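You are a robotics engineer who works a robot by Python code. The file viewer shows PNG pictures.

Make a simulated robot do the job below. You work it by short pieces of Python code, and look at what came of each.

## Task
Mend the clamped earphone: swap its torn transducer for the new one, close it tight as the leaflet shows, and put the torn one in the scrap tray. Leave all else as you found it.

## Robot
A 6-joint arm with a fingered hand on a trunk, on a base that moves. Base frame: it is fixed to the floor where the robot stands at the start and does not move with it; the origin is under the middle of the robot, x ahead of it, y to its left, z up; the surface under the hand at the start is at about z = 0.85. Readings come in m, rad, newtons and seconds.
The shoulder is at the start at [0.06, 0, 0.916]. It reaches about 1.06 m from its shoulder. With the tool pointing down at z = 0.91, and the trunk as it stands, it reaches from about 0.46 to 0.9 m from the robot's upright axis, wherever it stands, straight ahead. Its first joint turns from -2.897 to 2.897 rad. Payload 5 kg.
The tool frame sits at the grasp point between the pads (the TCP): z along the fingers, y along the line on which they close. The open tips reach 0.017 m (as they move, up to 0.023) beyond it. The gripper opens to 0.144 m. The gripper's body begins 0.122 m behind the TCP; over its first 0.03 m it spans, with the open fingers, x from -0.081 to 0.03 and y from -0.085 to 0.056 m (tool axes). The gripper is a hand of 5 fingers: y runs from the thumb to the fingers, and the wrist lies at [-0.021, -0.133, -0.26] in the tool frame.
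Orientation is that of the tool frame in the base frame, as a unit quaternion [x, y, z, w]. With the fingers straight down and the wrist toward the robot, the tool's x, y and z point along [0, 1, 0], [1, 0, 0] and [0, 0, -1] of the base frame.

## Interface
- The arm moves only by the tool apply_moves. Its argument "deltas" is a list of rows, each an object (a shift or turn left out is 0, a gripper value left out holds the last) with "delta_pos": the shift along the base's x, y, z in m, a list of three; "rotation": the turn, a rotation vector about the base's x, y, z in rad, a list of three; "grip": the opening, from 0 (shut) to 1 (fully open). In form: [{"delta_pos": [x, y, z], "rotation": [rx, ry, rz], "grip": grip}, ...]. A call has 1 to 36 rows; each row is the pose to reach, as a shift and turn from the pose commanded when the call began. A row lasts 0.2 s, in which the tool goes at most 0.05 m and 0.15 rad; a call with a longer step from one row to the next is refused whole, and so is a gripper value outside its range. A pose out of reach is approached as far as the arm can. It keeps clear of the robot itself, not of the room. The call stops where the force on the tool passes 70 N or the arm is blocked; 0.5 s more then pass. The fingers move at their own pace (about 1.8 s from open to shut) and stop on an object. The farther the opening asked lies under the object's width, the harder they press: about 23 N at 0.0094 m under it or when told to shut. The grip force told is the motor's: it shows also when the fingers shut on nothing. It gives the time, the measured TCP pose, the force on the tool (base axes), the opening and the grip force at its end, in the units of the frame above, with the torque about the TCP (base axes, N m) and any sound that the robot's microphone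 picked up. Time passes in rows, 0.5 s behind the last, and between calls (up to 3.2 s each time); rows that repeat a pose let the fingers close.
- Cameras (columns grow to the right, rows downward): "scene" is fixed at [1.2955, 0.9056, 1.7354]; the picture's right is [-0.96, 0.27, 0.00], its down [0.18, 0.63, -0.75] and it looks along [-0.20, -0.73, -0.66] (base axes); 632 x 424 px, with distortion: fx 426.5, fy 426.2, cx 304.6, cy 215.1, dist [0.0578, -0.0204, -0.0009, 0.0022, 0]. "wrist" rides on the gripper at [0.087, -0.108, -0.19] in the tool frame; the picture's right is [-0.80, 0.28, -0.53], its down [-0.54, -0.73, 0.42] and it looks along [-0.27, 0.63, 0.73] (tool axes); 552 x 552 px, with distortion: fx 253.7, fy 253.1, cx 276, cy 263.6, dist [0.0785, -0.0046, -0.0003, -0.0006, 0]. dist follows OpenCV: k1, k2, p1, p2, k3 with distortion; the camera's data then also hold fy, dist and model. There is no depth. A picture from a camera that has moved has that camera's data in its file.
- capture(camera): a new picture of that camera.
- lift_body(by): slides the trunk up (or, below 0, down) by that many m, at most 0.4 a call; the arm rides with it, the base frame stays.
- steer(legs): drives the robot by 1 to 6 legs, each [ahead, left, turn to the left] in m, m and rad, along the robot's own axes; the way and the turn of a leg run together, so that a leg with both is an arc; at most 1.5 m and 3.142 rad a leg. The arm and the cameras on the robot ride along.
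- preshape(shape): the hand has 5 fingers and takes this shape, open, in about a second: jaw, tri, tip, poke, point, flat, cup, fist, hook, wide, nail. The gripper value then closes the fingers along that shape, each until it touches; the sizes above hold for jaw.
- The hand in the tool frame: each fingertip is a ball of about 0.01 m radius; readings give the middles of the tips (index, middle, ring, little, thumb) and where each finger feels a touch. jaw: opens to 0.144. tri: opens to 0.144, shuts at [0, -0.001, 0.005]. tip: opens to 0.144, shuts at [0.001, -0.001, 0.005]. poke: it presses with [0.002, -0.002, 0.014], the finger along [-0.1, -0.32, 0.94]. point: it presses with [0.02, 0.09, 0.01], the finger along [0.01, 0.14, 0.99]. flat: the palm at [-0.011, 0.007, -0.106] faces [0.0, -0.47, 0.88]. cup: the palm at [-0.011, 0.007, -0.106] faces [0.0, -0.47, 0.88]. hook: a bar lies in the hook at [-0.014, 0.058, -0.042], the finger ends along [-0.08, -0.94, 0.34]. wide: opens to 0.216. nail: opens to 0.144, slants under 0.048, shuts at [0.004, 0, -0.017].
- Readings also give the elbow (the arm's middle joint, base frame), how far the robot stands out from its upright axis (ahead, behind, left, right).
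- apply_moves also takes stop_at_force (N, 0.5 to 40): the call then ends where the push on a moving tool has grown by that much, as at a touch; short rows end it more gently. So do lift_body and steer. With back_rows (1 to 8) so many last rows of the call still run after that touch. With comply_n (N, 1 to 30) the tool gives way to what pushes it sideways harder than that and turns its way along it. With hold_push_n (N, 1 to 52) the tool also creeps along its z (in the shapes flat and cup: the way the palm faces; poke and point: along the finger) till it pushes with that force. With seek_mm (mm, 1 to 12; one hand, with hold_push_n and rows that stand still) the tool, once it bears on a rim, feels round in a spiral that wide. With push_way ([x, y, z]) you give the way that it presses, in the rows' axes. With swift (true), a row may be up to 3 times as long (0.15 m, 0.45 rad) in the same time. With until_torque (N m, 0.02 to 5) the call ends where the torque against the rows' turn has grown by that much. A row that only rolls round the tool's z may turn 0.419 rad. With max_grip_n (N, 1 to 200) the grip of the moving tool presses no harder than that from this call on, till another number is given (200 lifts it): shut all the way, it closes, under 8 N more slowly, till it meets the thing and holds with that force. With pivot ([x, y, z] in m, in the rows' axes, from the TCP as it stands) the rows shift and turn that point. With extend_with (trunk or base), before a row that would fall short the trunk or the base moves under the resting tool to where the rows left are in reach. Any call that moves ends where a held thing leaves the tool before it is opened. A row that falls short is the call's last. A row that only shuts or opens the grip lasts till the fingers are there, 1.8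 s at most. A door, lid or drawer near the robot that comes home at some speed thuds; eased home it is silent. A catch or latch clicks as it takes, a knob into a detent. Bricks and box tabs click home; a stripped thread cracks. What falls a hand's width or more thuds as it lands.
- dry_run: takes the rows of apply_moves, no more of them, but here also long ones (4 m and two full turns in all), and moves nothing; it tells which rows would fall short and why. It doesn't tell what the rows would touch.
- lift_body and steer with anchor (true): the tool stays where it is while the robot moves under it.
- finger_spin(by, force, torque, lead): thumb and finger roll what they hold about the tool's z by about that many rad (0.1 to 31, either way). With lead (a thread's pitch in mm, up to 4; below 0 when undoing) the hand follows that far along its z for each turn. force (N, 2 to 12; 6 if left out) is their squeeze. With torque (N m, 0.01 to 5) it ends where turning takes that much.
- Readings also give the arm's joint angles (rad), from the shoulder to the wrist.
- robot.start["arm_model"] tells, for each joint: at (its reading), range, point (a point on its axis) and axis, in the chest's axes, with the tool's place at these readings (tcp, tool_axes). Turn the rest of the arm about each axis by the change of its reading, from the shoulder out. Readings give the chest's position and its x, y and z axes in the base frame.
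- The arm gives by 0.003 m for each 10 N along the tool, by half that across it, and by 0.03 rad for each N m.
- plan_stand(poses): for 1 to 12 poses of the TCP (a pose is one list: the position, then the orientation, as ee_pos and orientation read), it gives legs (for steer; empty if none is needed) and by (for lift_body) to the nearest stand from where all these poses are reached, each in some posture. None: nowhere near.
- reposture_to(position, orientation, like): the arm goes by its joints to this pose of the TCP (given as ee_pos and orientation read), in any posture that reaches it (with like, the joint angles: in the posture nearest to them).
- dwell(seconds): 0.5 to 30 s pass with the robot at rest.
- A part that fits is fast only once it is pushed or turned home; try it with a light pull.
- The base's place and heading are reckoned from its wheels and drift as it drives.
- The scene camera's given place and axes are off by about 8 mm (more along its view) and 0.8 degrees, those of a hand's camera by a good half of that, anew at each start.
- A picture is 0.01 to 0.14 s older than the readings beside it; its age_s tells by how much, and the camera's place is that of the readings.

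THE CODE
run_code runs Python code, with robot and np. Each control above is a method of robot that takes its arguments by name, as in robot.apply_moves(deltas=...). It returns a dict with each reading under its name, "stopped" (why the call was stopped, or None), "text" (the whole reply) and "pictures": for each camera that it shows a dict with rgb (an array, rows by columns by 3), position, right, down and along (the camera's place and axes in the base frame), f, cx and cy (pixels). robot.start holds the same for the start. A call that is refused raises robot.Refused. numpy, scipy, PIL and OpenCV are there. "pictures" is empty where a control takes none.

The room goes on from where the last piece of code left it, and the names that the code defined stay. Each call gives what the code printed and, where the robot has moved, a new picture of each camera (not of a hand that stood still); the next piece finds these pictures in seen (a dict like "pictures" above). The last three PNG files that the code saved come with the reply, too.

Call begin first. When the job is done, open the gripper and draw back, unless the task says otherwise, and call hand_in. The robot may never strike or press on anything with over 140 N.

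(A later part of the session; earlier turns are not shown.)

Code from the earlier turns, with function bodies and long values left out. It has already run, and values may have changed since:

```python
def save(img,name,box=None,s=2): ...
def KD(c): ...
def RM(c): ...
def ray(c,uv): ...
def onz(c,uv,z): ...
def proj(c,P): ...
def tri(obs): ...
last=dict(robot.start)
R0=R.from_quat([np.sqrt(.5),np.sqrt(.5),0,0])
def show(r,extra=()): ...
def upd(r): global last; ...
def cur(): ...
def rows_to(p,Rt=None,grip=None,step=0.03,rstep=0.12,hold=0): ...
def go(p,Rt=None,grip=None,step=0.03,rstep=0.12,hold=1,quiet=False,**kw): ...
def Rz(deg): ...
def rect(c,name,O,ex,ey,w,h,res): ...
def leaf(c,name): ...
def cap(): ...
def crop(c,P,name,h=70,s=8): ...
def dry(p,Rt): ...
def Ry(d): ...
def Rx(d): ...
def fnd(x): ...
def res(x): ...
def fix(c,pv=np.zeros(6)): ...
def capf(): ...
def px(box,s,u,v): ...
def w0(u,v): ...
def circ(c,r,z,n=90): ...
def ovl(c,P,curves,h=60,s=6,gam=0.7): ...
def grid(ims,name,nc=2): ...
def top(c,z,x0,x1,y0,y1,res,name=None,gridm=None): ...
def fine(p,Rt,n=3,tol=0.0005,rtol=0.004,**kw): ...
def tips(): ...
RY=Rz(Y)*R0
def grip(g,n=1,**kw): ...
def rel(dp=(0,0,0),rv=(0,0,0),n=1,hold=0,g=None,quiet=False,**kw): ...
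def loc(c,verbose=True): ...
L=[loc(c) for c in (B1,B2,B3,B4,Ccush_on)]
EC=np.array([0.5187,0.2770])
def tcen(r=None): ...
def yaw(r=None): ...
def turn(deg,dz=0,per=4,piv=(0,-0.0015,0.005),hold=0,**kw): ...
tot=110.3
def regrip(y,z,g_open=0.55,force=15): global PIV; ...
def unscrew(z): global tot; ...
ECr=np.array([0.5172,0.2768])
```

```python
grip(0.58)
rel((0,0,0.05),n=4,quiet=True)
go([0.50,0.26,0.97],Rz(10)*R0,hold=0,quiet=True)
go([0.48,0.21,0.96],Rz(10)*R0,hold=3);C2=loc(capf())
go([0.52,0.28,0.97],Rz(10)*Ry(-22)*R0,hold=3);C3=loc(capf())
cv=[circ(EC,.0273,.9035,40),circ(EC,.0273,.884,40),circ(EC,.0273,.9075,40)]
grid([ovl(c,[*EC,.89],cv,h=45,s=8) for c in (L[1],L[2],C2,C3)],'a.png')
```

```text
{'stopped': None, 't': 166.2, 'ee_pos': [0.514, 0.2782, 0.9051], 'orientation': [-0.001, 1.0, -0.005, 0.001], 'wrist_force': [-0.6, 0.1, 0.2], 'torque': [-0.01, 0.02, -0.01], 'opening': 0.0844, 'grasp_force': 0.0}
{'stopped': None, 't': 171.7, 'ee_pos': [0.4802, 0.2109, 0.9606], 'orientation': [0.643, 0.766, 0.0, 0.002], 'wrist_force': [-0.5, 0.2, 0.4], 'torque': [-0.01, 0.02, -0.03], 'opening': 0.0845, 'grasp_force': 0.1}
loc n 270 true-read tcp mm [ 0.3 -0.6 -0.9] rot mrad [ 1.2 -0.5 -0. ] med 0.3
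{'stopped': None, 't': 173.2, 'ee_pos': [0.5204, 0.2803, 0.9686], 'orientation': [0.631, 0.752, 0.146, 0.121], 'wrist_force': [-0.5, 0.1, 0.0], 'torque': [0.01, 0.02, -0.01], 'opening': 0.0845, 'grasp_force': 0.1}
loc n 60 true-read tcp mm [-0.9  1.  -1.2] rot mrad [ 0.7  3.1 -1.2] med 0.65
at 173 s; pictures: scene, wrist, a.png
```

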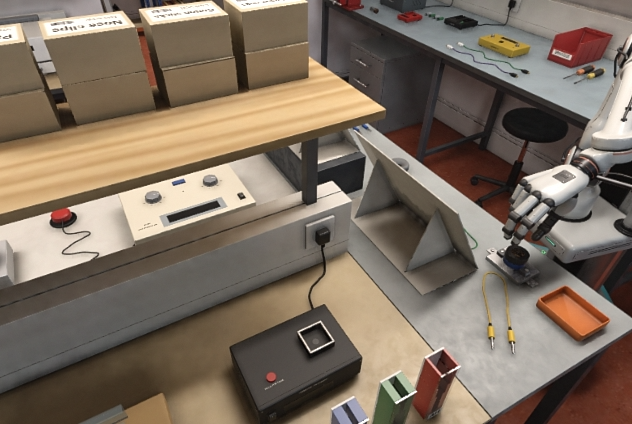

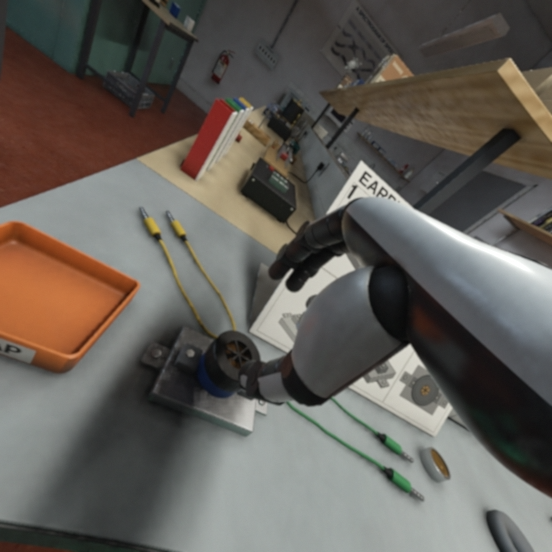

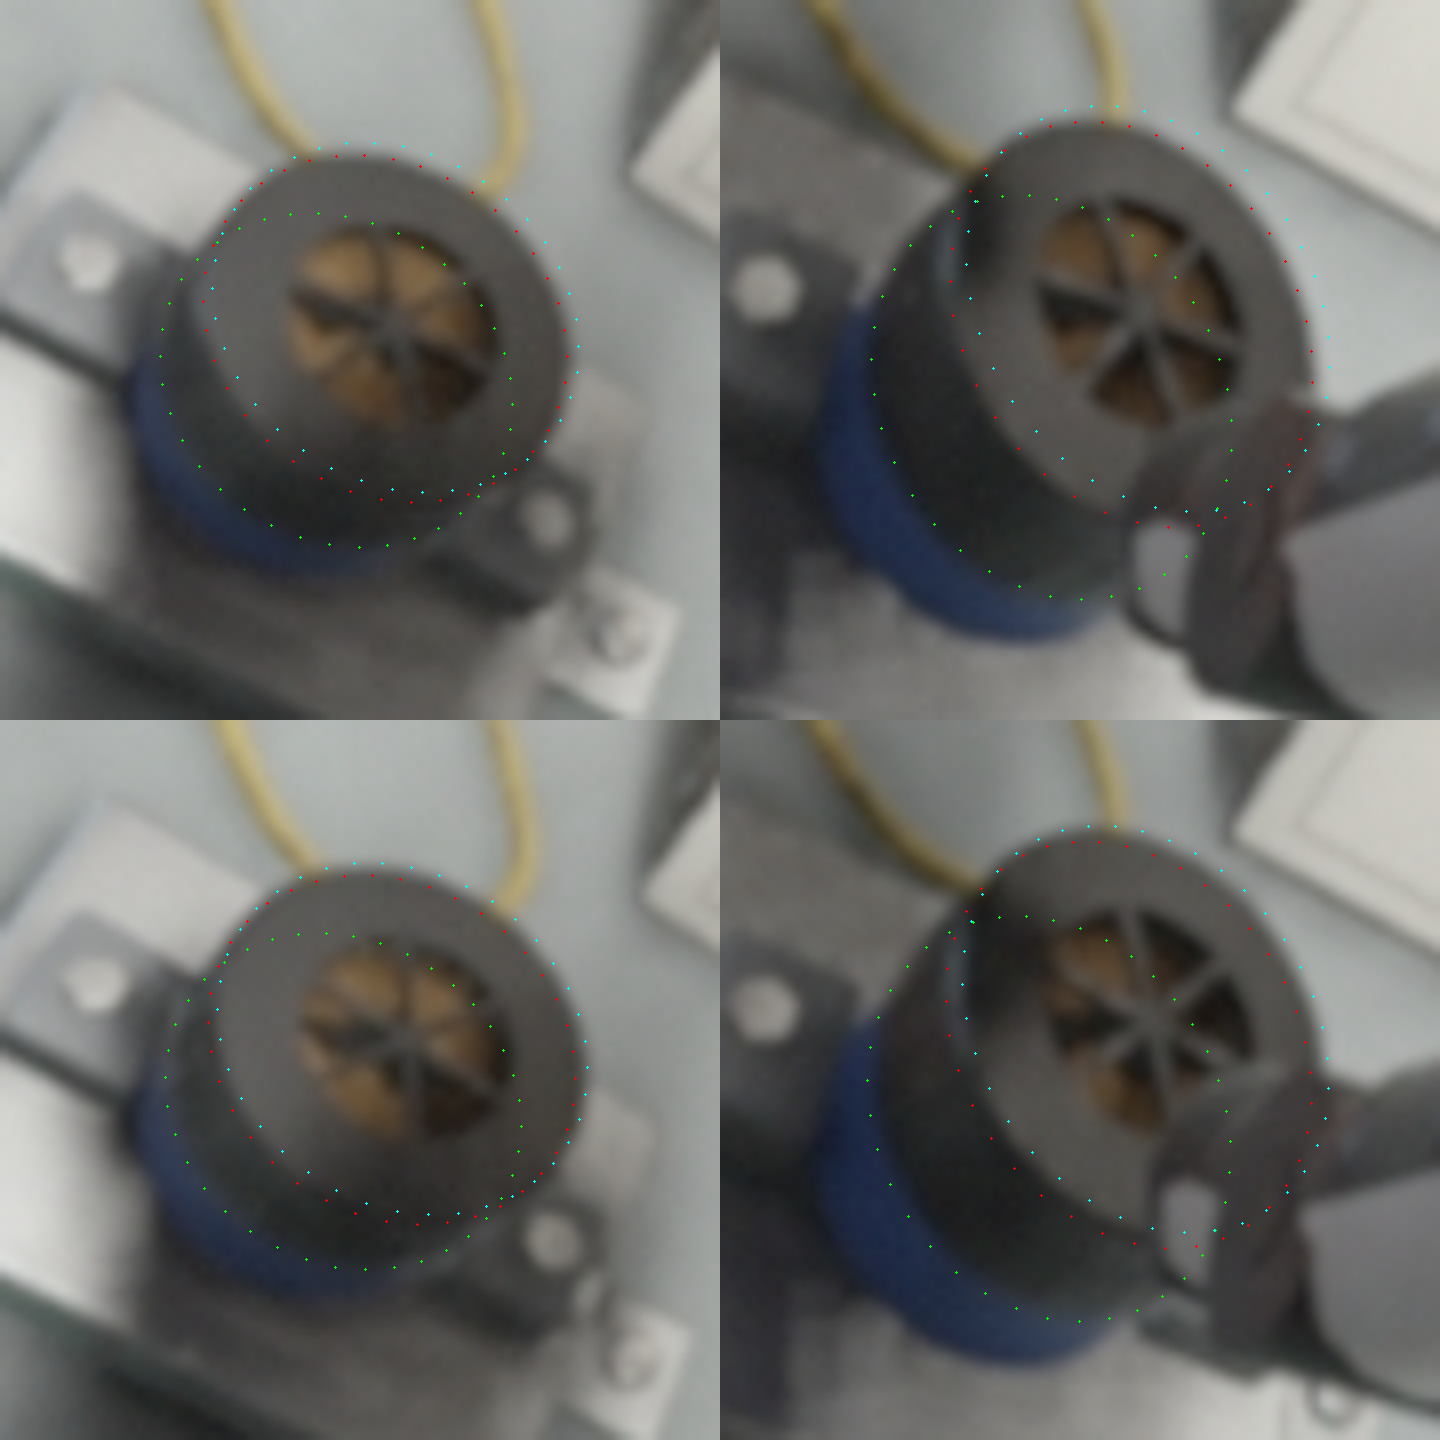

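```python
go([*ECr,0.96],Rz(10)*R0,hold=0,quiet=True)
go([*ECr,0.94],Rz(-10)*R0,hold=1,quiet=True)
go([*ECr,0.904],Rz(-10)*R0,step=0.008,stop_at_force=4)
ECr=np.array([0.5175,0.2768])
r=unscrew(0.9035)
```

```text
{'stopped': None, 't': 177.3, 'ee_pos': [0.5162, 0.2756, 0.9041], 'orientation': [0.764, 0.646, 0.001, -0.001], 'wrist_force': [0.3, 0.2, -0.2], 'torque': [0.02, 0.04, -0.01], 'opening': 0.0845, 'grasp_force': 0.0}
err [-1.9321  1.7    -1.9   ] [ 1.4636  5.4622 -2.7057] [-0.5, 0.1, 0.5]
grip 0.0475 15.0 [-0.09, 0.22, -0.14] [[0.0097, 0.0253, 0.0059], [-0.0104, 0.0253, 0.0053], None, None, [-0.0013, -0.0299, 0.0041]]
piv [-0.0005  0.0006  0.005 ]
yaw -10.0 p [0.5176, 0.2776, 0.9014] F [-0.1, 2.5, -0.6] T [0.05, -0.04, -0.05] op 0.0474 14.9 tips [ 0.0136 -0.0114  0.0009]
yaw 10.2 p [0.5177, 0.2778, 0.9016] F [-1.0, 5.6, 0.2] T [0.03, -0.06, -0.04] op 0.0471 14.9 tips [ 0.0135 -0.0117  0.0022]
yaw 29.7 p [0.5176, 0.278, 0.9019] F [-1.8, 8.0, -0.1] T [0.04, -0.05, -0.03] op 0.0466 15.6 tips [ 0.0135 -0.0121  0.0022]
yaw 49.8 p [0.5176, 0.2773, 0.9031] F [-0.9, 7.9, -0.7] T [0.06, -0.08, -0.06] op 0.0465 15.1 tips [ 0.0131 -0.0122  0.0009]
yaw 70.3 p [0.5171, 0.2771, 0.9031] F [-1.2, 9.0, 0.1] T [0.09, -0.02, 0.0] op 0.0466 14.8 tips [ 0.0131 -0.0122  0.0005]
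yaw 90.1 p [0.518, 0.2766, 0.904] F [-0.7, 7.8, 0.5] T [0.14, 0.02, -0.06] op 0.0466 15.2 tips [ 0.0131 -0.0122  0.0005]
total 711.546610391815
{'stopped': "stopped in row 4: the force on the tool changed by as much as was asked; the commanded pose now lies on the row's line, as far along as the tool got", 't': 190.7, 'ee_pos': [0.5175, 0.2769, 0.904], 'orientation': [-0.003, 1.0, 0.001, -0.003], 'wrist_force': [-0.7, 5.3, 0.5], 'torque': [0.04, 0.04, -0.03], 'opening': 0.0466, 'grasp_force': 14.0}
at 191 s; pictures: scene, wrist
```

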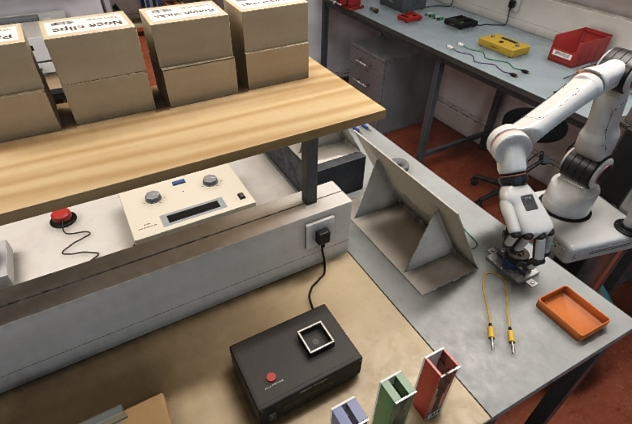

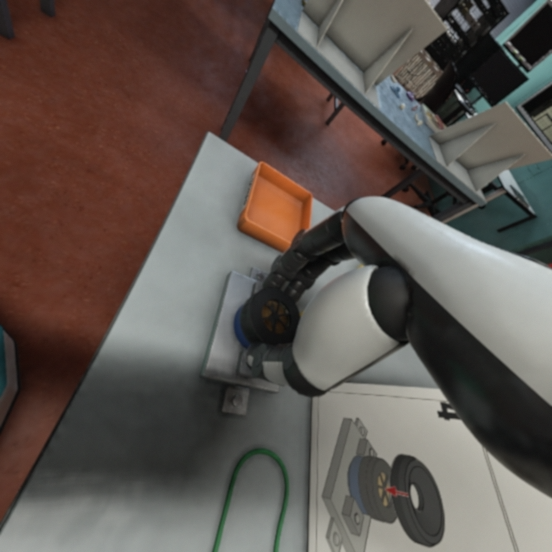

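```python
def tc():
    t=np.array([last['touch'][i] for i in (0,1,4)],float)
    y1=(t[0,1]+t[1,1])/2;h=(t[0,0]-t[1,0])/2;y2=t[2,1]
    cy=(y1**2+h**2-y2**2)/(2*(y1-y2))
    return np.array([(t[0,0]+t[1,0]+t[2,0])/3,cy,0.005])
def turn2(deg,dz=0,per=5,piv=None,k=0.00018,**kw):
    p,Rc=cur();Fm=np.array(last.get('mean force') or last['wrist_force'],float)
    dxy=np.clip(Fm[:2]*k,-.0012,.0012) if np.linalg.norm(Fm[:2])>1.5 else np.zeros(2)
    r=rel((*dxy,dz),(0,0,np.radians(deg)),n=max(1,int(np.ceil(abs(deg)/per))),quiet=True,pivot=Rc.apply(PIV if piv is None else piv).tolist(),**kw)
    print('yaw %.1f'%yaw(),'p',r['ee_pos'],'F',r['wrist_force'],'T',r['torque'],'op',r['opening'],r['grasp_force'])
    return r
def unscrew(z):
    global tot,PIV
    regrip(-30,z); y0=yaw();PIV=tc();print(PIV)
    for i in range(6):
        r=turn2(20,dz=0.0002,until_torque=0.6)
        if r['stopped'] or np.linalg.norm(r['wrist_force'])>10:break
    tot+=yaw()-y0;print('total',tot)
    return rel((0,0,0.006),n=6,stop_at_force=4,hold=1)
r=unscrew(0.904)
```

```text
err [ 1.2679  2.     -1.5   ] [-5.9305 -5.7342  2.7585] [-0.2, 1.4, -0.2]
grip 0.0464 14.9 [0.43, 0.03, -0.08] [[0.0101, 0.0219, 0.0059], [-0.0112, 0.023, 0.0064], None, None, [-0.0013, -0.0319, 0.0045]]
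piv [-0.0023 -0.0024  0.005 ]
[-0.0008 -0.0037  0.005 ]
yaw -9.8 p [0.521, 0.2775, 0.9046] F [-1.0, 0.8, -0.5] T [-0.01, -0.01, -0.01] op 0.0459 14.5
yaw 10.1 p [0.52, 0.2778, 0.9027] F [-1.0, 3.1, -0.4] T [0.0, -0.02, -0.05] op 0.0458 14.6
yaw 30.2 p [0.5203, 0.2788, 0.9025] F [3.5, 0.2, -0.8] T [-0.01, -0.09, -0.01] op 0.0455 15.5
yaw 50.1 p [0.5192, 0.2807, 0.9043] F [-2.2, -1.1, -2.8] T [0.04, -0.02, -0.04] op 0.0452 14.7
yaw 70.3 p [0.517, 0.2806, 0.904] F [0.5, -1.1, -0.5] T [0.01, -0.03, -0.01] op 0.0452 15.0
yaw 90.3 p [0.5153, 0.2815, 0.9026] F [-1.4, 0.1, -0.9] T [0.06, 0.05, 0.0] op 0.0449 15.0
total 831.4763935504927
{'stopped': "stopped in row 3: the force on the tool changed by as much as was asked; the commanded pose now lies on the row's line, as far along as the tool got", 't': 209.1, 'ee_pos': [0.5148, 0.2813, 0.9026], 'orientation': [-0.002, 1.0, 0.002, 0.0], 'wrist_force': [0.1, 2.5, -0.1], 'torque': [0.05, -0.04, -0.03], 'opening': 0.045, 'grasp_force': 15.0}
at 209 s; pictures: scene, wrist
```

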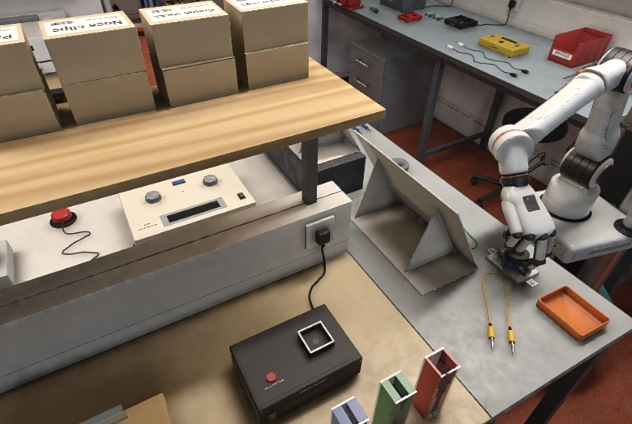

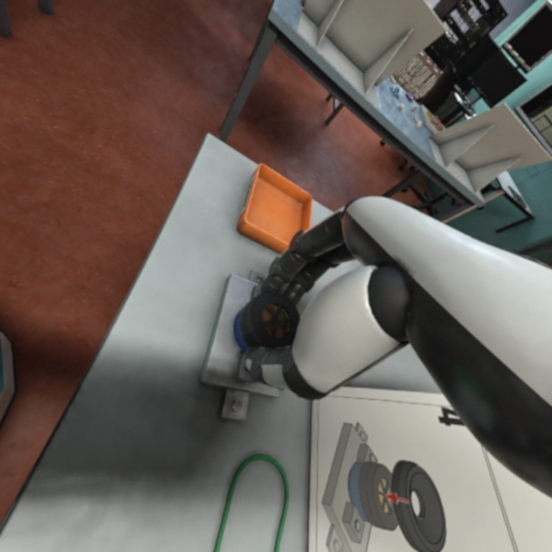

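```python
r=unscrew(0.9045)
```

```text
err [-0.5321 -0.1     0.9   ] [-2.001   3.4659 -1.7075] [0.4, -0.3, -0.1]
grip 0.0464 15.2 [-0.14, 0.26, 0.09] [[0.0101, 0.0236, 0.006], [-0.0101, 0.0246, 0.0047], None, None, [-0.0009, -0.0307, 0.0038]]
piv [ 0.0005 -0.0012  0.005 ]
[-0.0003 -0.0024  0.005 ]
yaw -10.1 p [0.5189, 0.2762, 0.9054] F [-1.6, 0.2, -0.1] T [0.03, -0.08, -0.05] op 0.0466 14.9
yaw 10.0 p [0.5192, 0.2767, 0.9053] F [2.9, 2.4, -0.1] T [0.03, -0.08, -0.04] op 0.0465 14.8
yaw 30.3 p [0.5179, 0.2779, 0.9056] F [1.3, 0.5, -0.3] T [0.01, -0.04, -0.03] op 0.0465 14.7
yaw 50.2 p [0.5183, 0.2781, 0.906] F [1.3, 0.3, -0.1] T [0.05, -0.08, -0.01] op 0.0464 14.7
yaw 70.0 p [0.5174, 0.2794, 0.9046] F [2.6, 2.6, -0.2] T [0.04, 0.02, -0.01] op 0.0457 15.0
yaw 90.0 p [0.517, 0.2792, 0.9057] F [0.6, 2.8, 0.3] T [0.01, -0.02, -0.01] op 0.0456 15.0
total 951.5737625711766
{'stopped': "stopped in row 3: the force on the tool changed by as much as was asked; the commanded pose now lies on the row's line, as far along as the tool got", 't': 226.4, 'ee_pos': [0.517, 0.2791, 0.9057], 'orientation': [-0.001, 1.0, -0.002, -0.002], 'wrist_force': [0.1, 3.2, 0.1], 'torque': [0.01, 0.0, -0.07], 'opening': 0.0457, 'grasp_force': 15.1}
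at 226 s; pictures: scene, wrist
```

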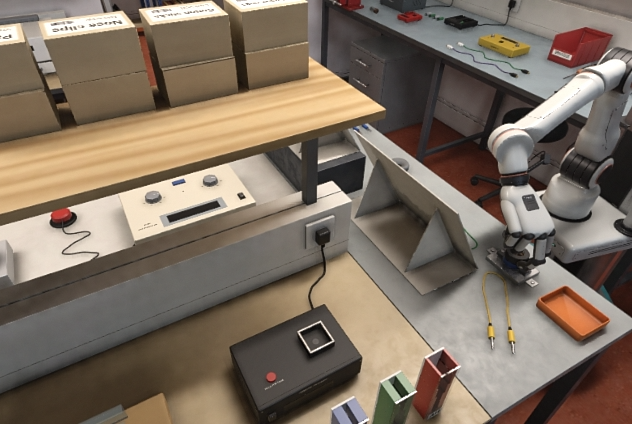

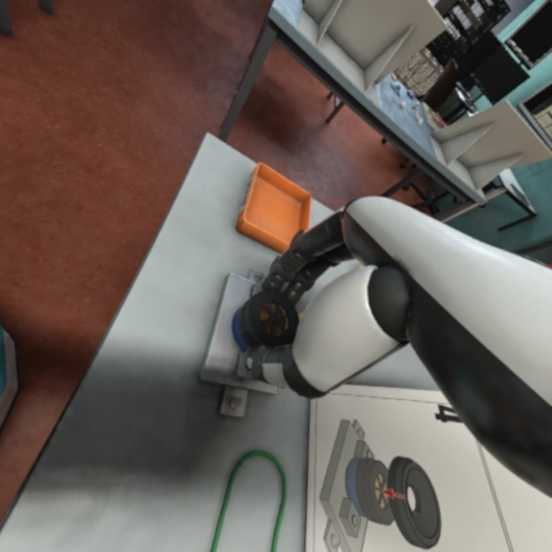

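```python
r=rel((0,0.0004,0.008),n=8,stop_at_force=8,hold=1)
print(r['text'])
```

```text
{'stopped': "stopped in row 7: the force on the tool changed by as much as was asked; the commanded pose now lies on the row's line, as far along as the tool got", 't': 228.2, 'ee_pos': [0.5172, 0.2791, 0.9058], 'orientation': [0.0, 1.0, -0.003, -0.002], 'wrist_force': [-0.5, 1.9, -0.3], 'torque': [-0.01, 0.01, -0.03], 'opening': 0.0452, 'grasp_force': 14.7}
t: 228.2
ee_pos: [0.5172, 0.2791, 0.9058]
orientation: [0.0, 1.0, -0.003, -0.002]
wrist_force: [-0.5, 1.9, -0.3]
torque: [-0.01, 0.01, -0.03]
opening: 0.0452
grasp_force: 14.7
shape: tri
fingertips: [[0.0125, 0.0312, 0.0059], [-0.0122, 0.0315, 0.0058], [-0.036, -0.006, -0.0933], [-0.0535, -0.0087, -0.1004], [0.0003, -0.0397, 0.0039]]
touch: [[0.01, 0.0246, 0.0061], [-0.0099, 0.0252, 0.0059], -, -, [-0.0012, -0.0312, 0.004]]
joint angles: [-0.297, 0.169, 0.0, 1.717, 0.3, 1.351, -1.911]
elbow: [0.1523, 0.0276, 1.2591]
joints allow a turn about the tool's z of: [3.665, -0.873]
trunk travel left (down, up): [-0.325, 0.265]
robot x, y, heading: [-0.0005, -0.001, 0.001]
stands out: [0.606, 0.319, 0.365, 0.319]
chest position: [0.0009, 0.0006, 0.9159]
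chest axes: [[1.0, -0.0001, -0.0008], [0.0001, 1.0, -0.0011], [0.0008, 0.0011, 1.0]]
stopped in row 7: the force on the tool changed by as much as was asked; the commanded pose now lies on the row's line, as far along as the tool got
at 228 s; pictures: scene, wrist
```

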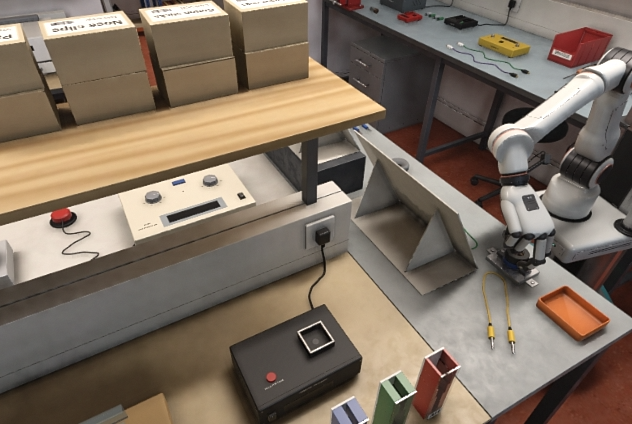

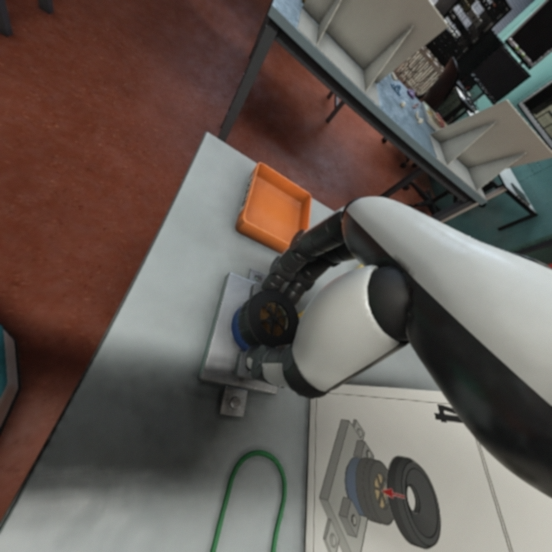

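```python
def unscrew_t(z):
    global tot,PIV
    regrip(-30,z); y0=yaw();PIV=tc();z0=cur()[0][2]
    for i in range(8):
        fz=last['wrist_force'][2]
        r=turn2(15,dz=0.0012 if fz>-2 else (0.0001 if fz>-5 else -0.0005),until_torque=0.6)
        if r['stopped'] or np.linalg.norm(r['wrist_force'])>10 or r['ee_pos'][2]>z0+0.006:break
    tot+=yaw()-y0;print('total',tot)
    return rel((0,0,0.006),n=6,stop_at_force=4,hold=1)
r=unscrew_t(0.9055)
```

```text
err [ 0.8679  0.1    -0.2   ] [-3.7321  2.4642  0.0254] [-1.2, -0.7, -0.6]
grip 0.047 15.1 [-0.29, 0.1, 0.15] [[0.0093, 0.0245, 0.006], [-0.0104, 0.0234, 0.0059], None, None, [-0.0012, -0.0315, 0.0042]]
piv [-0.0005 -0.0025  0.005 ]
yaw -14.8 p [0.519, 0.2767, 0.9042] F [-0.9, 2.1, -0.7] T [0.08, 0.08, -0.03] op 0.047 15.1
yaw 0.0 p [0.5189, 0.2756, 0.906] F [-0.2, 0.0, -2.5] T [0.02, 0.06, -0.04] op 0.0462 15.2
yaw 15.0 p [0.5188, 0.2779, 0.9052] F [-0.6, -1.5, -3.7] T [0.02, 0.04, -0.01] op 0.0462 14.9
yaw 30.1 p [0.5183, 0.2782, 0.9055] F [1.2, -0.3, -4.7] T [0.01, 0.02, -0.04] op 0.0461 14.8
yaw 45.2 p [0.519, 0.2783, 0.9051] F [1.4, -2.1, -4.6] T [-0.02, 0.09, -0.01] op 0.046 14.7
yaw 60.2 p [0.5186, 0.2786, 0.9053] F [-0.3, -1.0, -3.4] T [-0.06, 0.04, 0.0] op 0.0467 15.1
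yaw 75.2 p [0.5172, 0.2786, 0.9071] F [1.4, 3.3, -3.9] T [-0.03, 0.03, 0.01] op 0.0467 15.1
yaw 90.0 p [0.5167, 0.279, 0.9072] F [0.5, 0.5, -3.9] T [-0.02, -0.01, -0.04] op 0.0468 15.4
total 1071.6712849744913
{'stopped': "stopped in row 4: the force on the tool changed by as much as was asked; the commanded pose now lies on the row's line, as far along as the tool got", 't': 245.8, 'ee_pos': [0.5176, 0.28, 0.9059], 'orientation': [0.0, 1.0, -0.001, 0.001], 'wrist_force': [1.2, -0.2, 0.8], 'torque': [0.06, 0.01, 0.03], 'opening': 0.0461, 'grasp_force': 15.1}
at 246 s; pictures: scene, wrist
```

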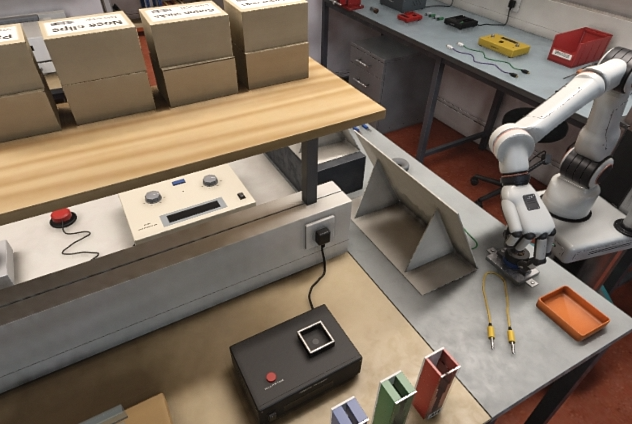

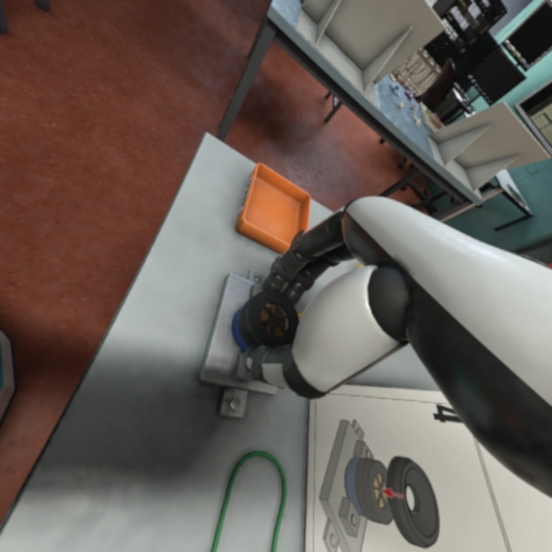

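```python
r=unscrew_t(0.906)
```

```text
err [ 0.2679  1.1    -1.2   ] [-6.9258 -3.9986 -2.7057] [-0.6, -1.0, 0.1]
grip 0.0466 15.3 [0.22, -0.01, 0.04] [[0.01, 0.0233, 0.0066], [-0.0124, 0.0252, 0.0061], None, None, [-0.0014, -0.0303, 0.0039]]
piv [-0.001  -0.0016  0.005 ]
yaw -15.1 p [0.5176, 0.2766, 0.9053] F [0.7, -0.6, -0.6] T [-0.05, -0.01, 0.03] op 0.046 15.0
yaw -0.3 p [0.5188, 0.2776, 0.9083] F [-0.5, 0.5, 0.4] T [0.01, 0.01, 0.03] op 0.0461 15.1
yaw 15.0 p [0.5169, 0.2767, 0.909] F [0.4, 0.3, 0.2] T [-0.01, -0.02, 0.02] op 0.0461 14.8
yaw 29.8 p [0.5164, 0.2763, 0.9092] F [0.1, -1.2, 0.0] T [0.02, 0.02, 0.04] op 0.0462 15.0
yaw 44.8 p [0.5161, 0.2782, 0.9114] F [0.4, -0.1, 0.4] T [-0.02, 0.02, 0.01] op 0.0462 15.4
total 1146.7473704234583
{'stopped': None, 't': 261.3, 'ee_pos': [0.5169, 0.2778, 0.9157], 'orientation': [0.385, 0.923, 0.0, 0.001], 'wrist_force': [0.2, 0.7, 0.0], 'torque': [0.01, -0.01, 0.01], 'opening': 0.0462, 'grasp_force': 15.1}
at 261 s; pictures: scene, wrist
```

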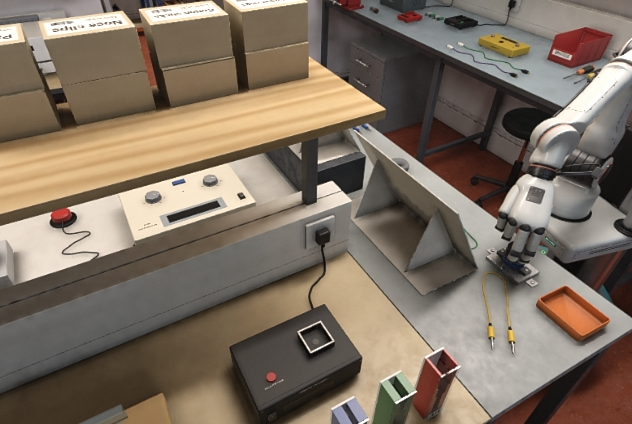

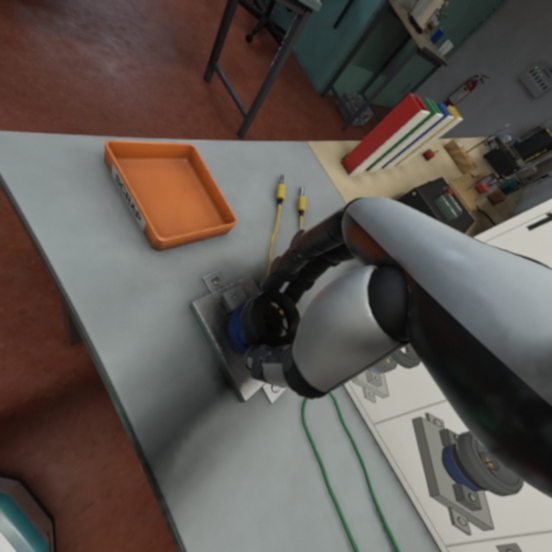

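```python
r=rel((0,0,0.03),n=10,stop_at_force=4)
D1=loc(capf())
go([0.517,0.277,0.96],Rz(30)*R0,quiet=True)
go([0.49,0.12,0.95],Rz(20)*R0,hold=3,step=0.025)
D2=loc(capf())
grid([ovl(c,[*EC,.89],[],h=60,s=6) for c in (D1,D2)],'a.png')
```

```text
{'stopped': None, 't': 263.8, 'ee_pos': [0.5173, 0.2771, 0.9463], 'orientation': [0.385, 0.923, 0.0, 0.001], 'wrist_force': [-0.7, 0.3, -0.2], 'torque': [-0.04, -0.02, -0.01], 'opening': 0.0477, 'grasp_force': 15.2}
loc n 142 true-read tcp mm [ 0.6 -0.8  0.4] rot mrad [ 2.  -0.5  0.2] med 0.6
{'stopped': None, 't': 267.7, 'ee_pos': [0.4893, 0.1211, 0.9492], 'orientation': [0.571, 0.821, -0.003, 0.0], 'wrist_force': [-0.6, -0.6, 0.0], 'torque': [0.01, -0.01, -0.04], 'opening': 0.0477, 'grasp_force': 15.0}
loc n 209 true-read tcp mm [-0.9  0.7 -0.4] rot mrad [0.4 0.2 0.4] med 0.34
at 268 s; pictures: scene, wrist, a.png
```

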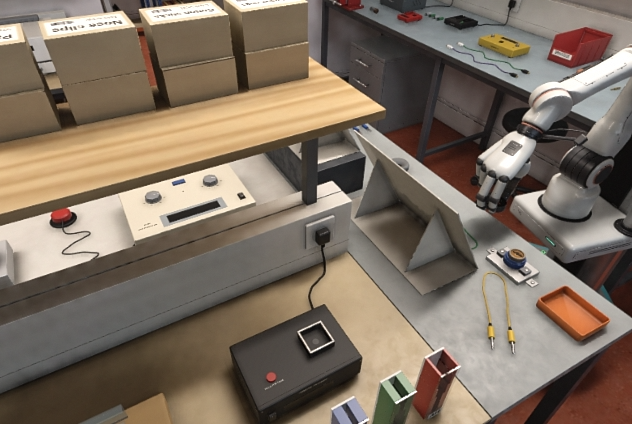

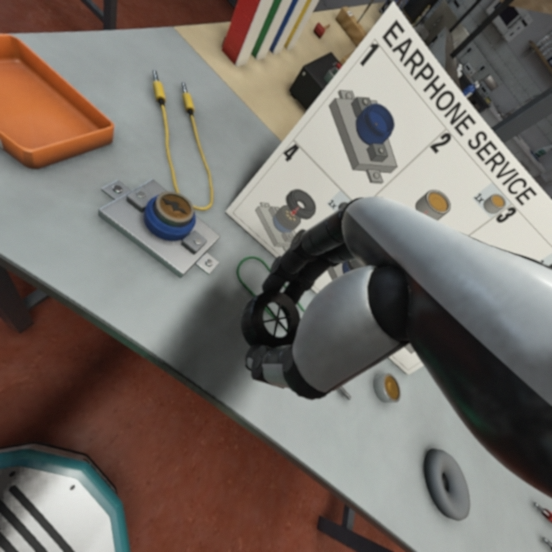

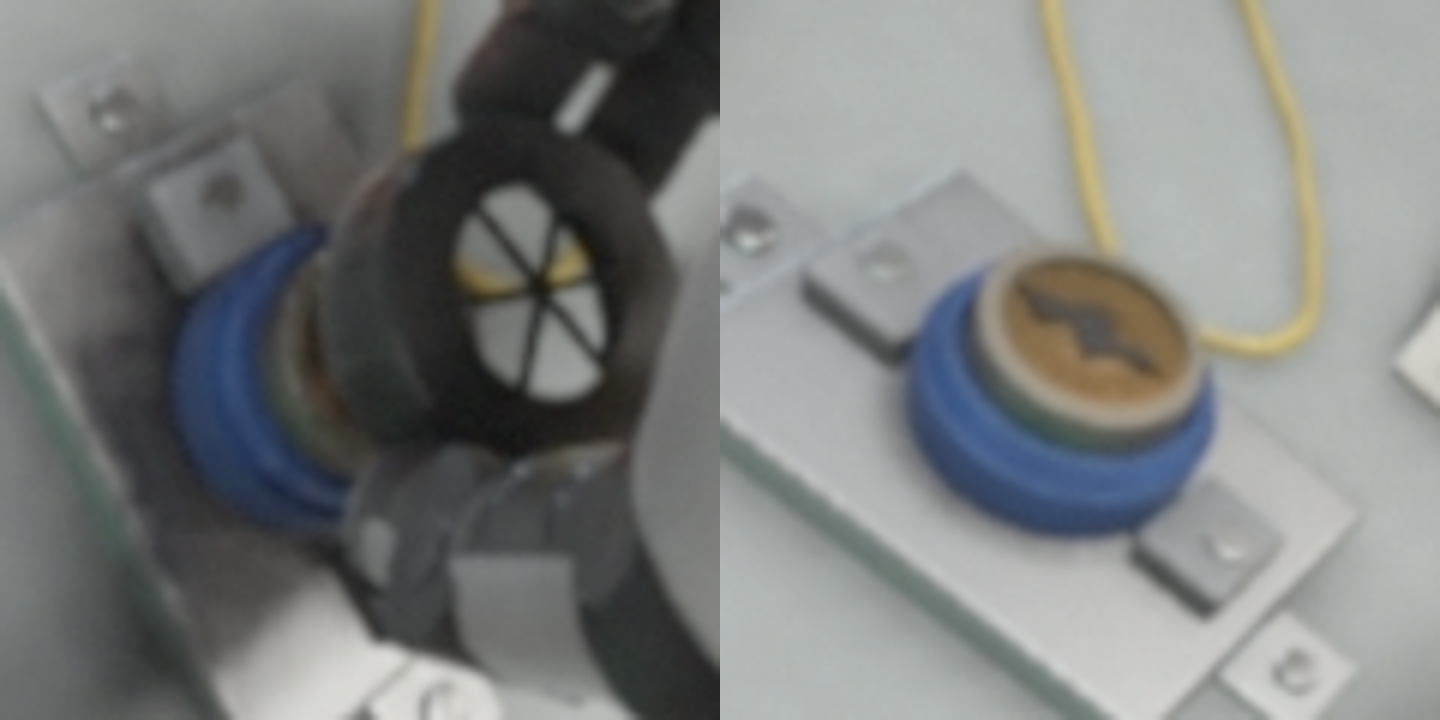

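```python
Rcap=Rz(20)*R0
go([0.489,0.12,0.88],Rcap,step=0.015,hold=2)
r=rel((0,0,-0.022),n=15,stop_at_force=2.5);print(r['touch'])
P_cap=cur();print(P_cap[0]+P_cap[1].apply(tc()))
Ccap_hand=loc(capf())
grip(0.42);grip(0.52)
rel((0,0,0.07),n=5,hold=2)
E1=loc(capf())
go([0.48,0.21,0.96],Rz(10)*R0,hold=3);E2=loc(capf())
go([0.52,0.27,0.97],Rz(5)*Ry(-22)*R0,grip=0.2,hold=5);E3=loc(capf())
cv=[circ(EC,.0195,.900,40),circ(EC,.0235,.890,40),circ(EC,.0267,.883,40)]
grid([ovl(c,[*EC,.89],cv,h=45,s=8) for c in (D2,E1,E2,E3)],'a.png')
```

```text
{'stopped': None, 't': 269.2, 'ee_pos': [0.4895, 0.12, 0.8799], 'orientation': [0.574, 0.819, 0.001, 0.0], 'wrist_force': [0.3, 0.0, -0.4], 'torque': [0.0, -0.01, 0.01], 'opening': 0.0477, 'grasp_force': 14.9}
{'stopped': "stopped in row 11: the force on the tool changed by as much as was asked; the commanded pose now lies on the row's line, as far along as the tool got", 't': 271.8, 'ee_pos': [0.491, 0.1185, 0.8666], 'orientation': [0.574, 0.819, 0.001, 0.0], 'wrist_force': [-0.2, 0.2, 1.7], 'torque': [-0.01, -0.04, 0.0], 'opening': 0.0473, 'grasp_force': 15.2}
[[0.0095, 0.0246, 0.0048], [-0.0126, 0.0243, 0.0073], None, None, [-0.0015, -0.031, 0.0049]]
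[0.4895 0.1163 0.8616]
loc n 74 true-read tcp mm [-1.3 -0.3  0.3] rot mrad [-0.9  0.2 -1. ] med 0.86
{'stopped': None, 't': 273.3, 'ee_pos': [0.4909, 0.1183, 0.8666], 'orientation': [0.574, 0.819, 0.001, 0.0], 'wrist_force': [-0.2, 0.6, 1.5], 'torque': [-0.02, 0.02, 0.0], 'opening': 0.0637, 'grasp_force': 8.8}
{'stopped': None, 't': 274.5, 'ee_pos': [0.4909, 0.1183, 0.8666], 'orientation': [0.574, 0.819, 0.001, 0.0], 'wrist_force': [0.2, 0.4, 0.2], 'torque': [0.0, -0.04, 0.01], 'opening': 0.0755, 'grasp_force': 0.0}
{'stopped': None, 't': 276.0, 'ee_pos': [0.4883, 0.1178, 0.9363], 'orientation': [0.575, 0.818, 0.0, 0.001], 'wrist_force': [0.1, 0.0, -0.9], 'torque': [0.02, 0.02, -0.01], 'opening': 0.0752, 'grasp_force': 0.0}
loc n 205 true-read tcp mm [-1.   0.7  0.3] rot mrad [ 1.4 -1.  -0.1] med 0.41
{'stopped': None, 't': 277.5, 'ee_pos': [0.4813, 0.2115, 0.9611], 'orientation': [0.642, 0.767, 0.001, 0.002], 'wrist_force': [0.3, -1.1, -0.4], 'torque': [0.04, 0.02, 0.02], 'opening': 0.0752, 'grasp_force': 0.1}
loc n 262 true-read tcp mm [-0.5  0.6 -0.5] rot mrad [ 0.4  0.6 -0.6] med 0.31
{'stopped': None, 't': 279.4, 'ee_pos': [0.5194, 0.2698, 0.9694], 'orientation': [0.662, 0.724, 0.144, 0.127], 'wrist_force': [0.5, 0.0, 0.0], 'torque': [-0.02, 0.0, 0.04], 'opening': 0.0287, 'grasp_force': 0.0}
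loc n 79 true-read tcp mm [-1.2  0.3 -0.2] rot mrad [-0.5  0.9  1. ] med 0.56
at 279 s; pictures: scene, wrist, a.png
```

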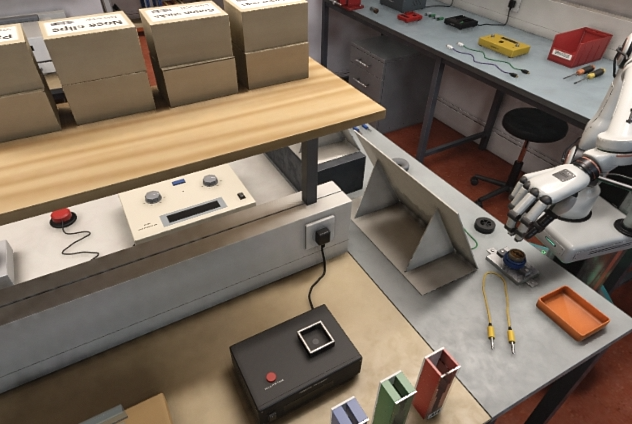

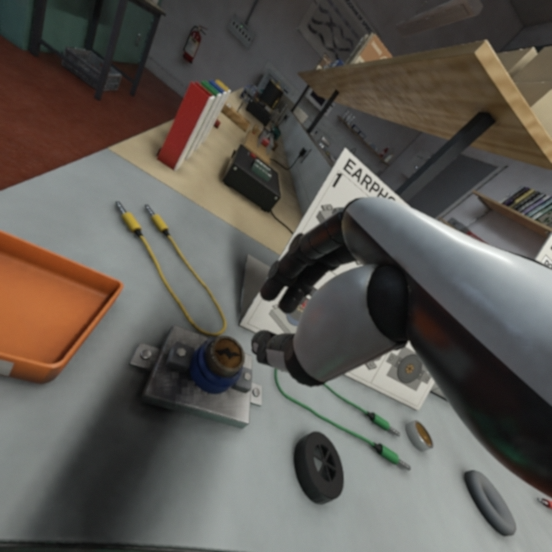

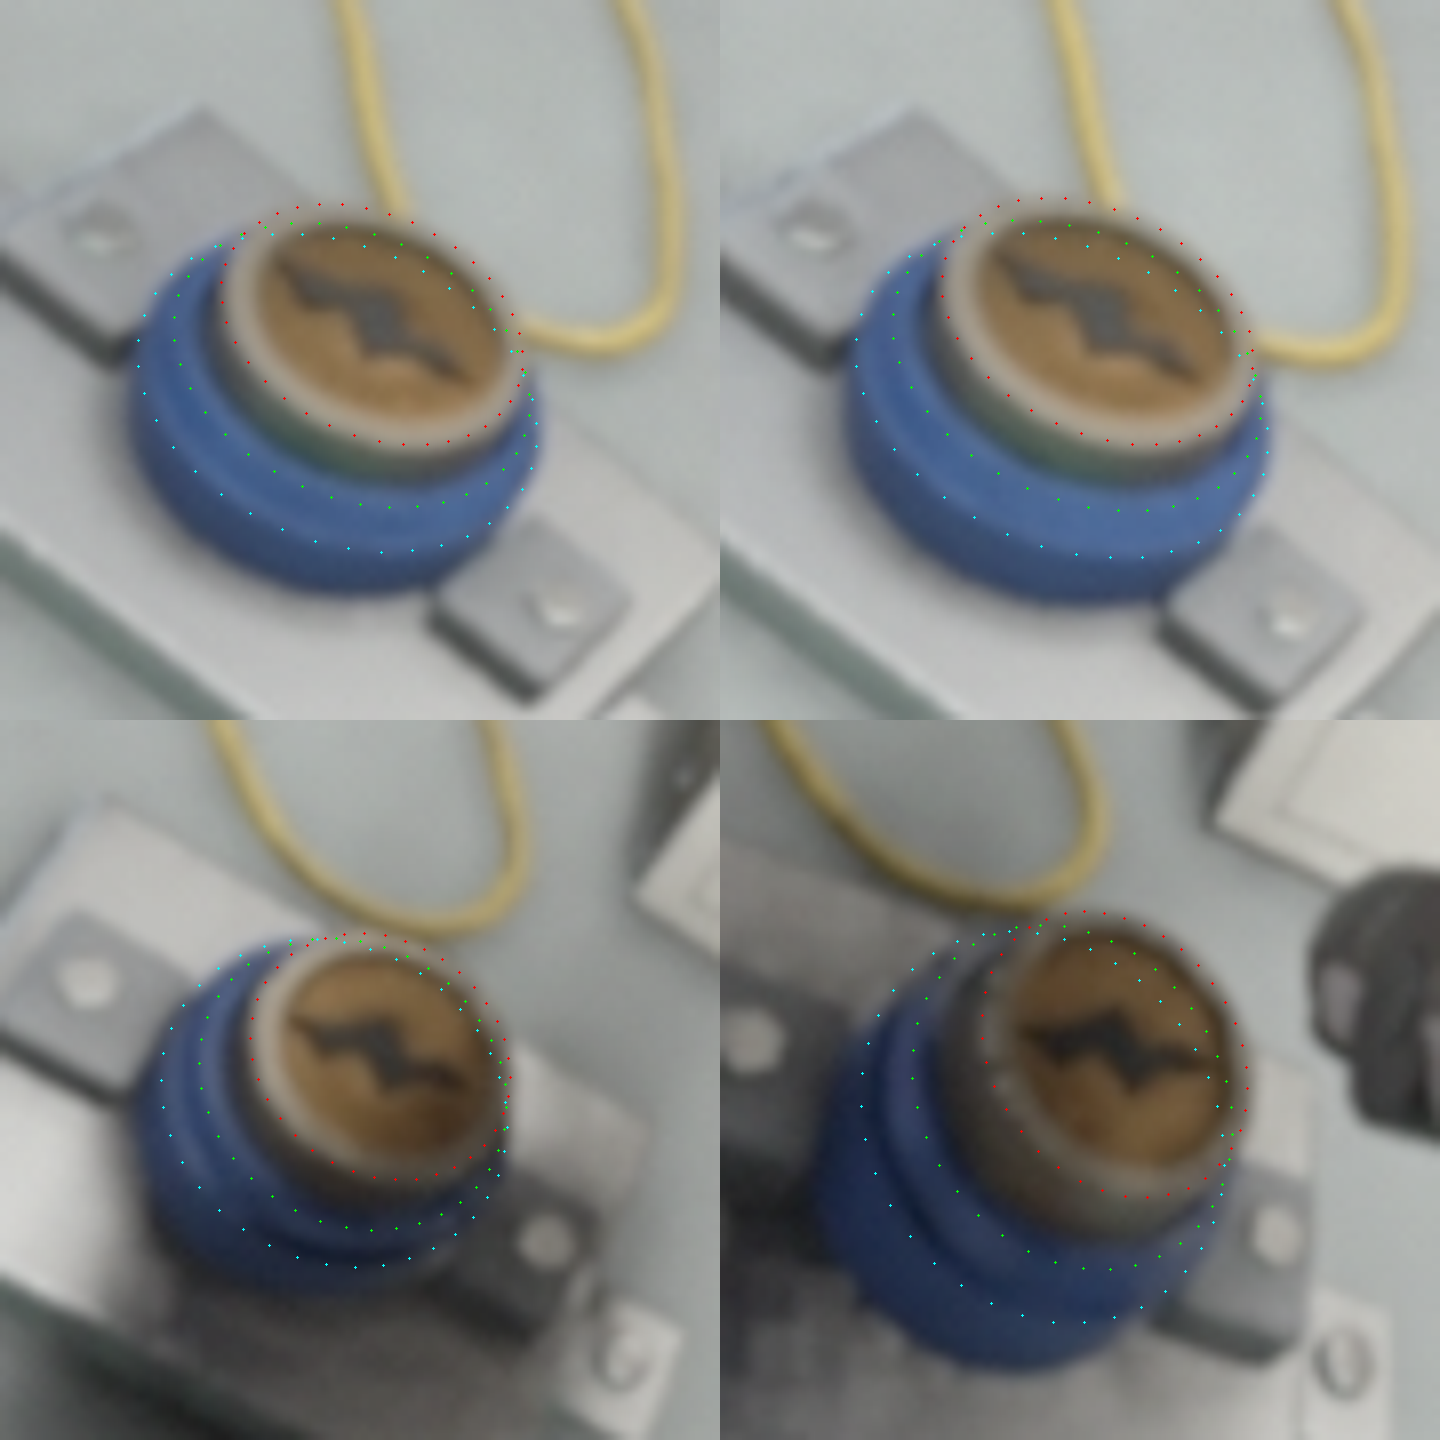

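```python
Rt=RY
pt=np.r_[ECr,0.9025]+Rt.apply([0,0.002,0])
go(pt+[0,0,.06],Rt,grip=0.42,hold=1,quiet=True)
go(pt+[0,0,.02],Rt,hold=2,quiet=True)
r=go(pt,Rt,step=0.004,stop_at_force=3)
fine(pt,Rt,n=2,tol=0.001,rtol=0.01)
c=loc(capf());print(c['tp'],c['tp']+c['tR'].apply(np.array(last['fingertips'])[[0,1,4]]))
grid([ovl(c,[*EC,.9],[circ(EC,.0197,.9),tips()],h=70,s=7)],'a.png',1)
```

```text
{'stopped': None, 't': 283.4, 'ee_pos': [0.5188, 0.2771, 0.9007], 'orientation': [0.626, 0.78, -0.001, -0.001], 'wrist_force': [-1.4, -0.5, -0.9], 'torque': [0.0, -0.01, 0.0], 'opening': 0.0585, 'grasp_force': 0.1}
err [-0.4518  0.9637 -0.3   ] [-2.1903 -5.9322 -1.7201] [1.1, -0.5, 0.9]
loc n 125 true-read tcp mm [-0.2  0.7 -0.9] rot mrad [-1.2  1.1  0.4] med 0.74
[0.5188 0.2789 0.9013] [[0.5555 0.2988 0.8957]
 [0.5604 0.2759 0.8959]
 [0.4783 0.2707 0.8971]]
at 285 s; pictures: scene, wrist, a.png
```

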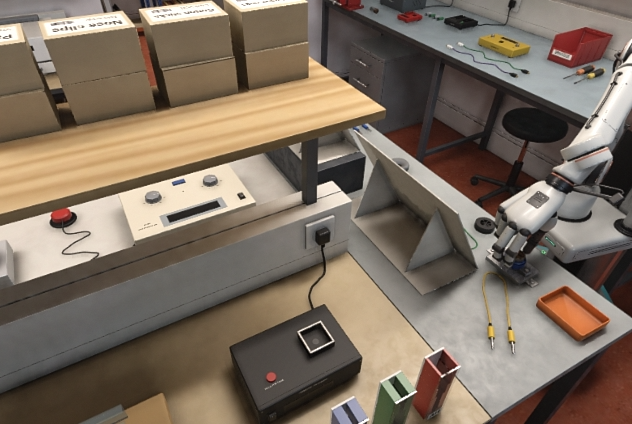

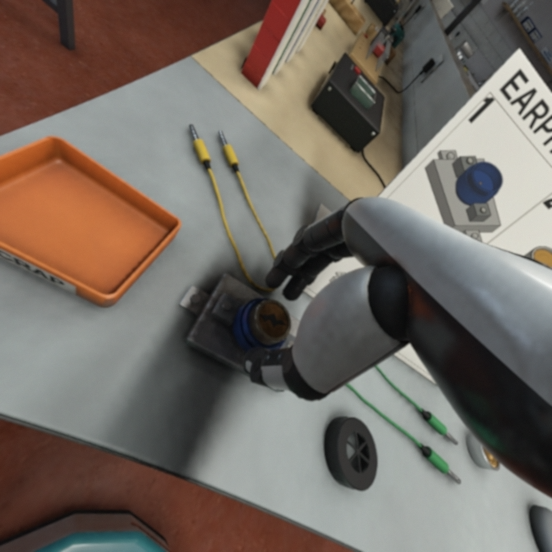

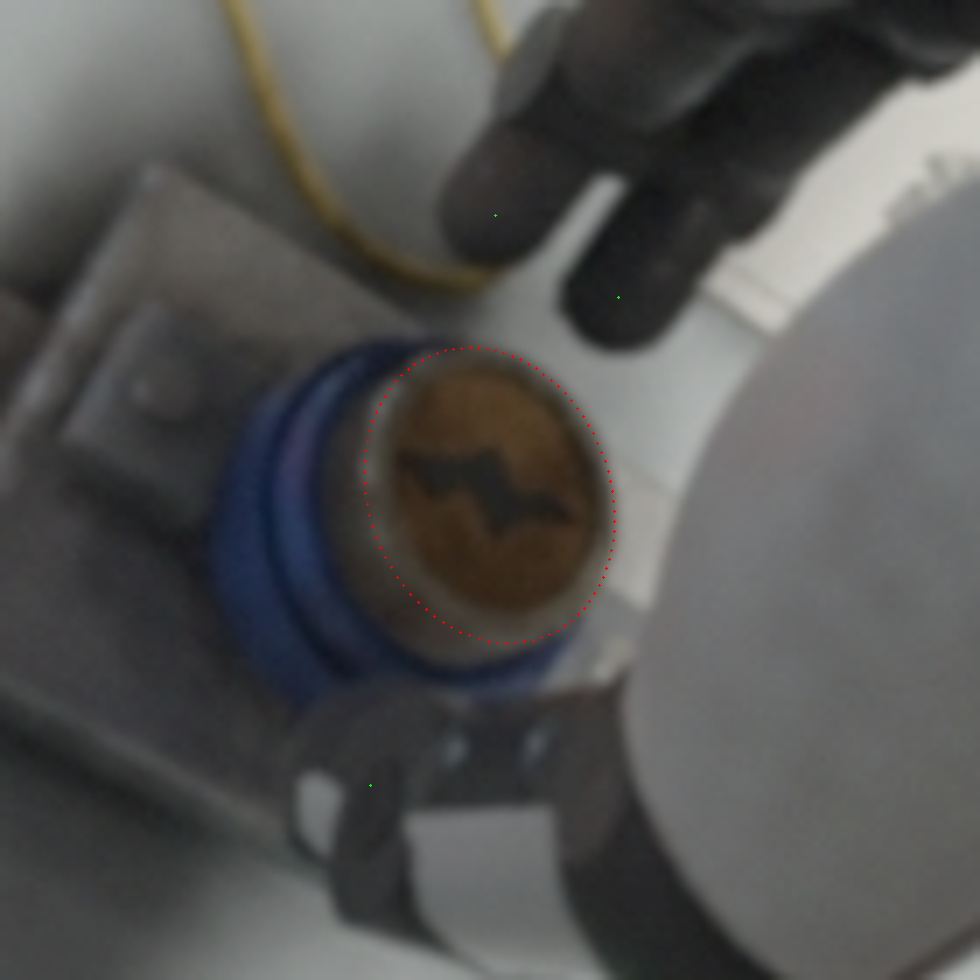

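```python
rel((0,-0.0008,0.0006),hold=2)
r=grip(0.0,4,max_grip_n=8);print(r['touch'],r['fingertips'],r.get('mean force'))
c=loc(capf());Told_in=c;print(c['tp'],tc(),c['tp']+c['tR'].apply(tc()))
grid([ovl(c,[*EC,.9],[circ(EC,.0197,.9),tips()],h=70,s=7)],'a.png',1)
```

```text
{'stopped': None, 't': 285.5, 'ee_pos': [0.5207, 0.2769, 0.9026], 'orientation': [0.626, 0.78, 0.001, 0.003], 'wrist_force': [0.1, 0.0, -0.4], 'torque': [-0.01, -0.03, 0.02], 'opening': 0.0585, 'grasp_force': 0.0}
{'stopped': None, 't': 287.8, 'ee_pos': [0.5195, 0.2771, 0.9046], 'orientation': [0.625, 0.781, 0.001, 0.004], 'wrist_force': [0.6, -0.4, 2.5], 'torque': [0.02, -0.01, -0.03], 'opening': 0.0366, 'grasp_force': 4.3}
[[0.0111, 0.0185, 0.0116], [-0.0112, 0.0175, 0.0097], None, None, [0.0, -0.0277, 0.0113]] [[0.0123, 0.0233, 0.0045], [-0.0118, 0.0227, 0.0047], [-0.0353, -0.0093, -0.0884], [-0.0518, -0.0092, -0.0964], [0.0003, -0.0355, 0.0045]] [0.29, -0.04, 0.73]
loc n 112 true-read tcp mm [-0.   0.4 -0.6] rot mrad [-0.4  1.7  0.1] med 0.68
[0.5195 0.2775 0.904 ] [-0.     -0.0035  0.005 ] [0.5161 0.2767 0.899 ]
at 288 s; pictures: scene, wrist, a.png
```

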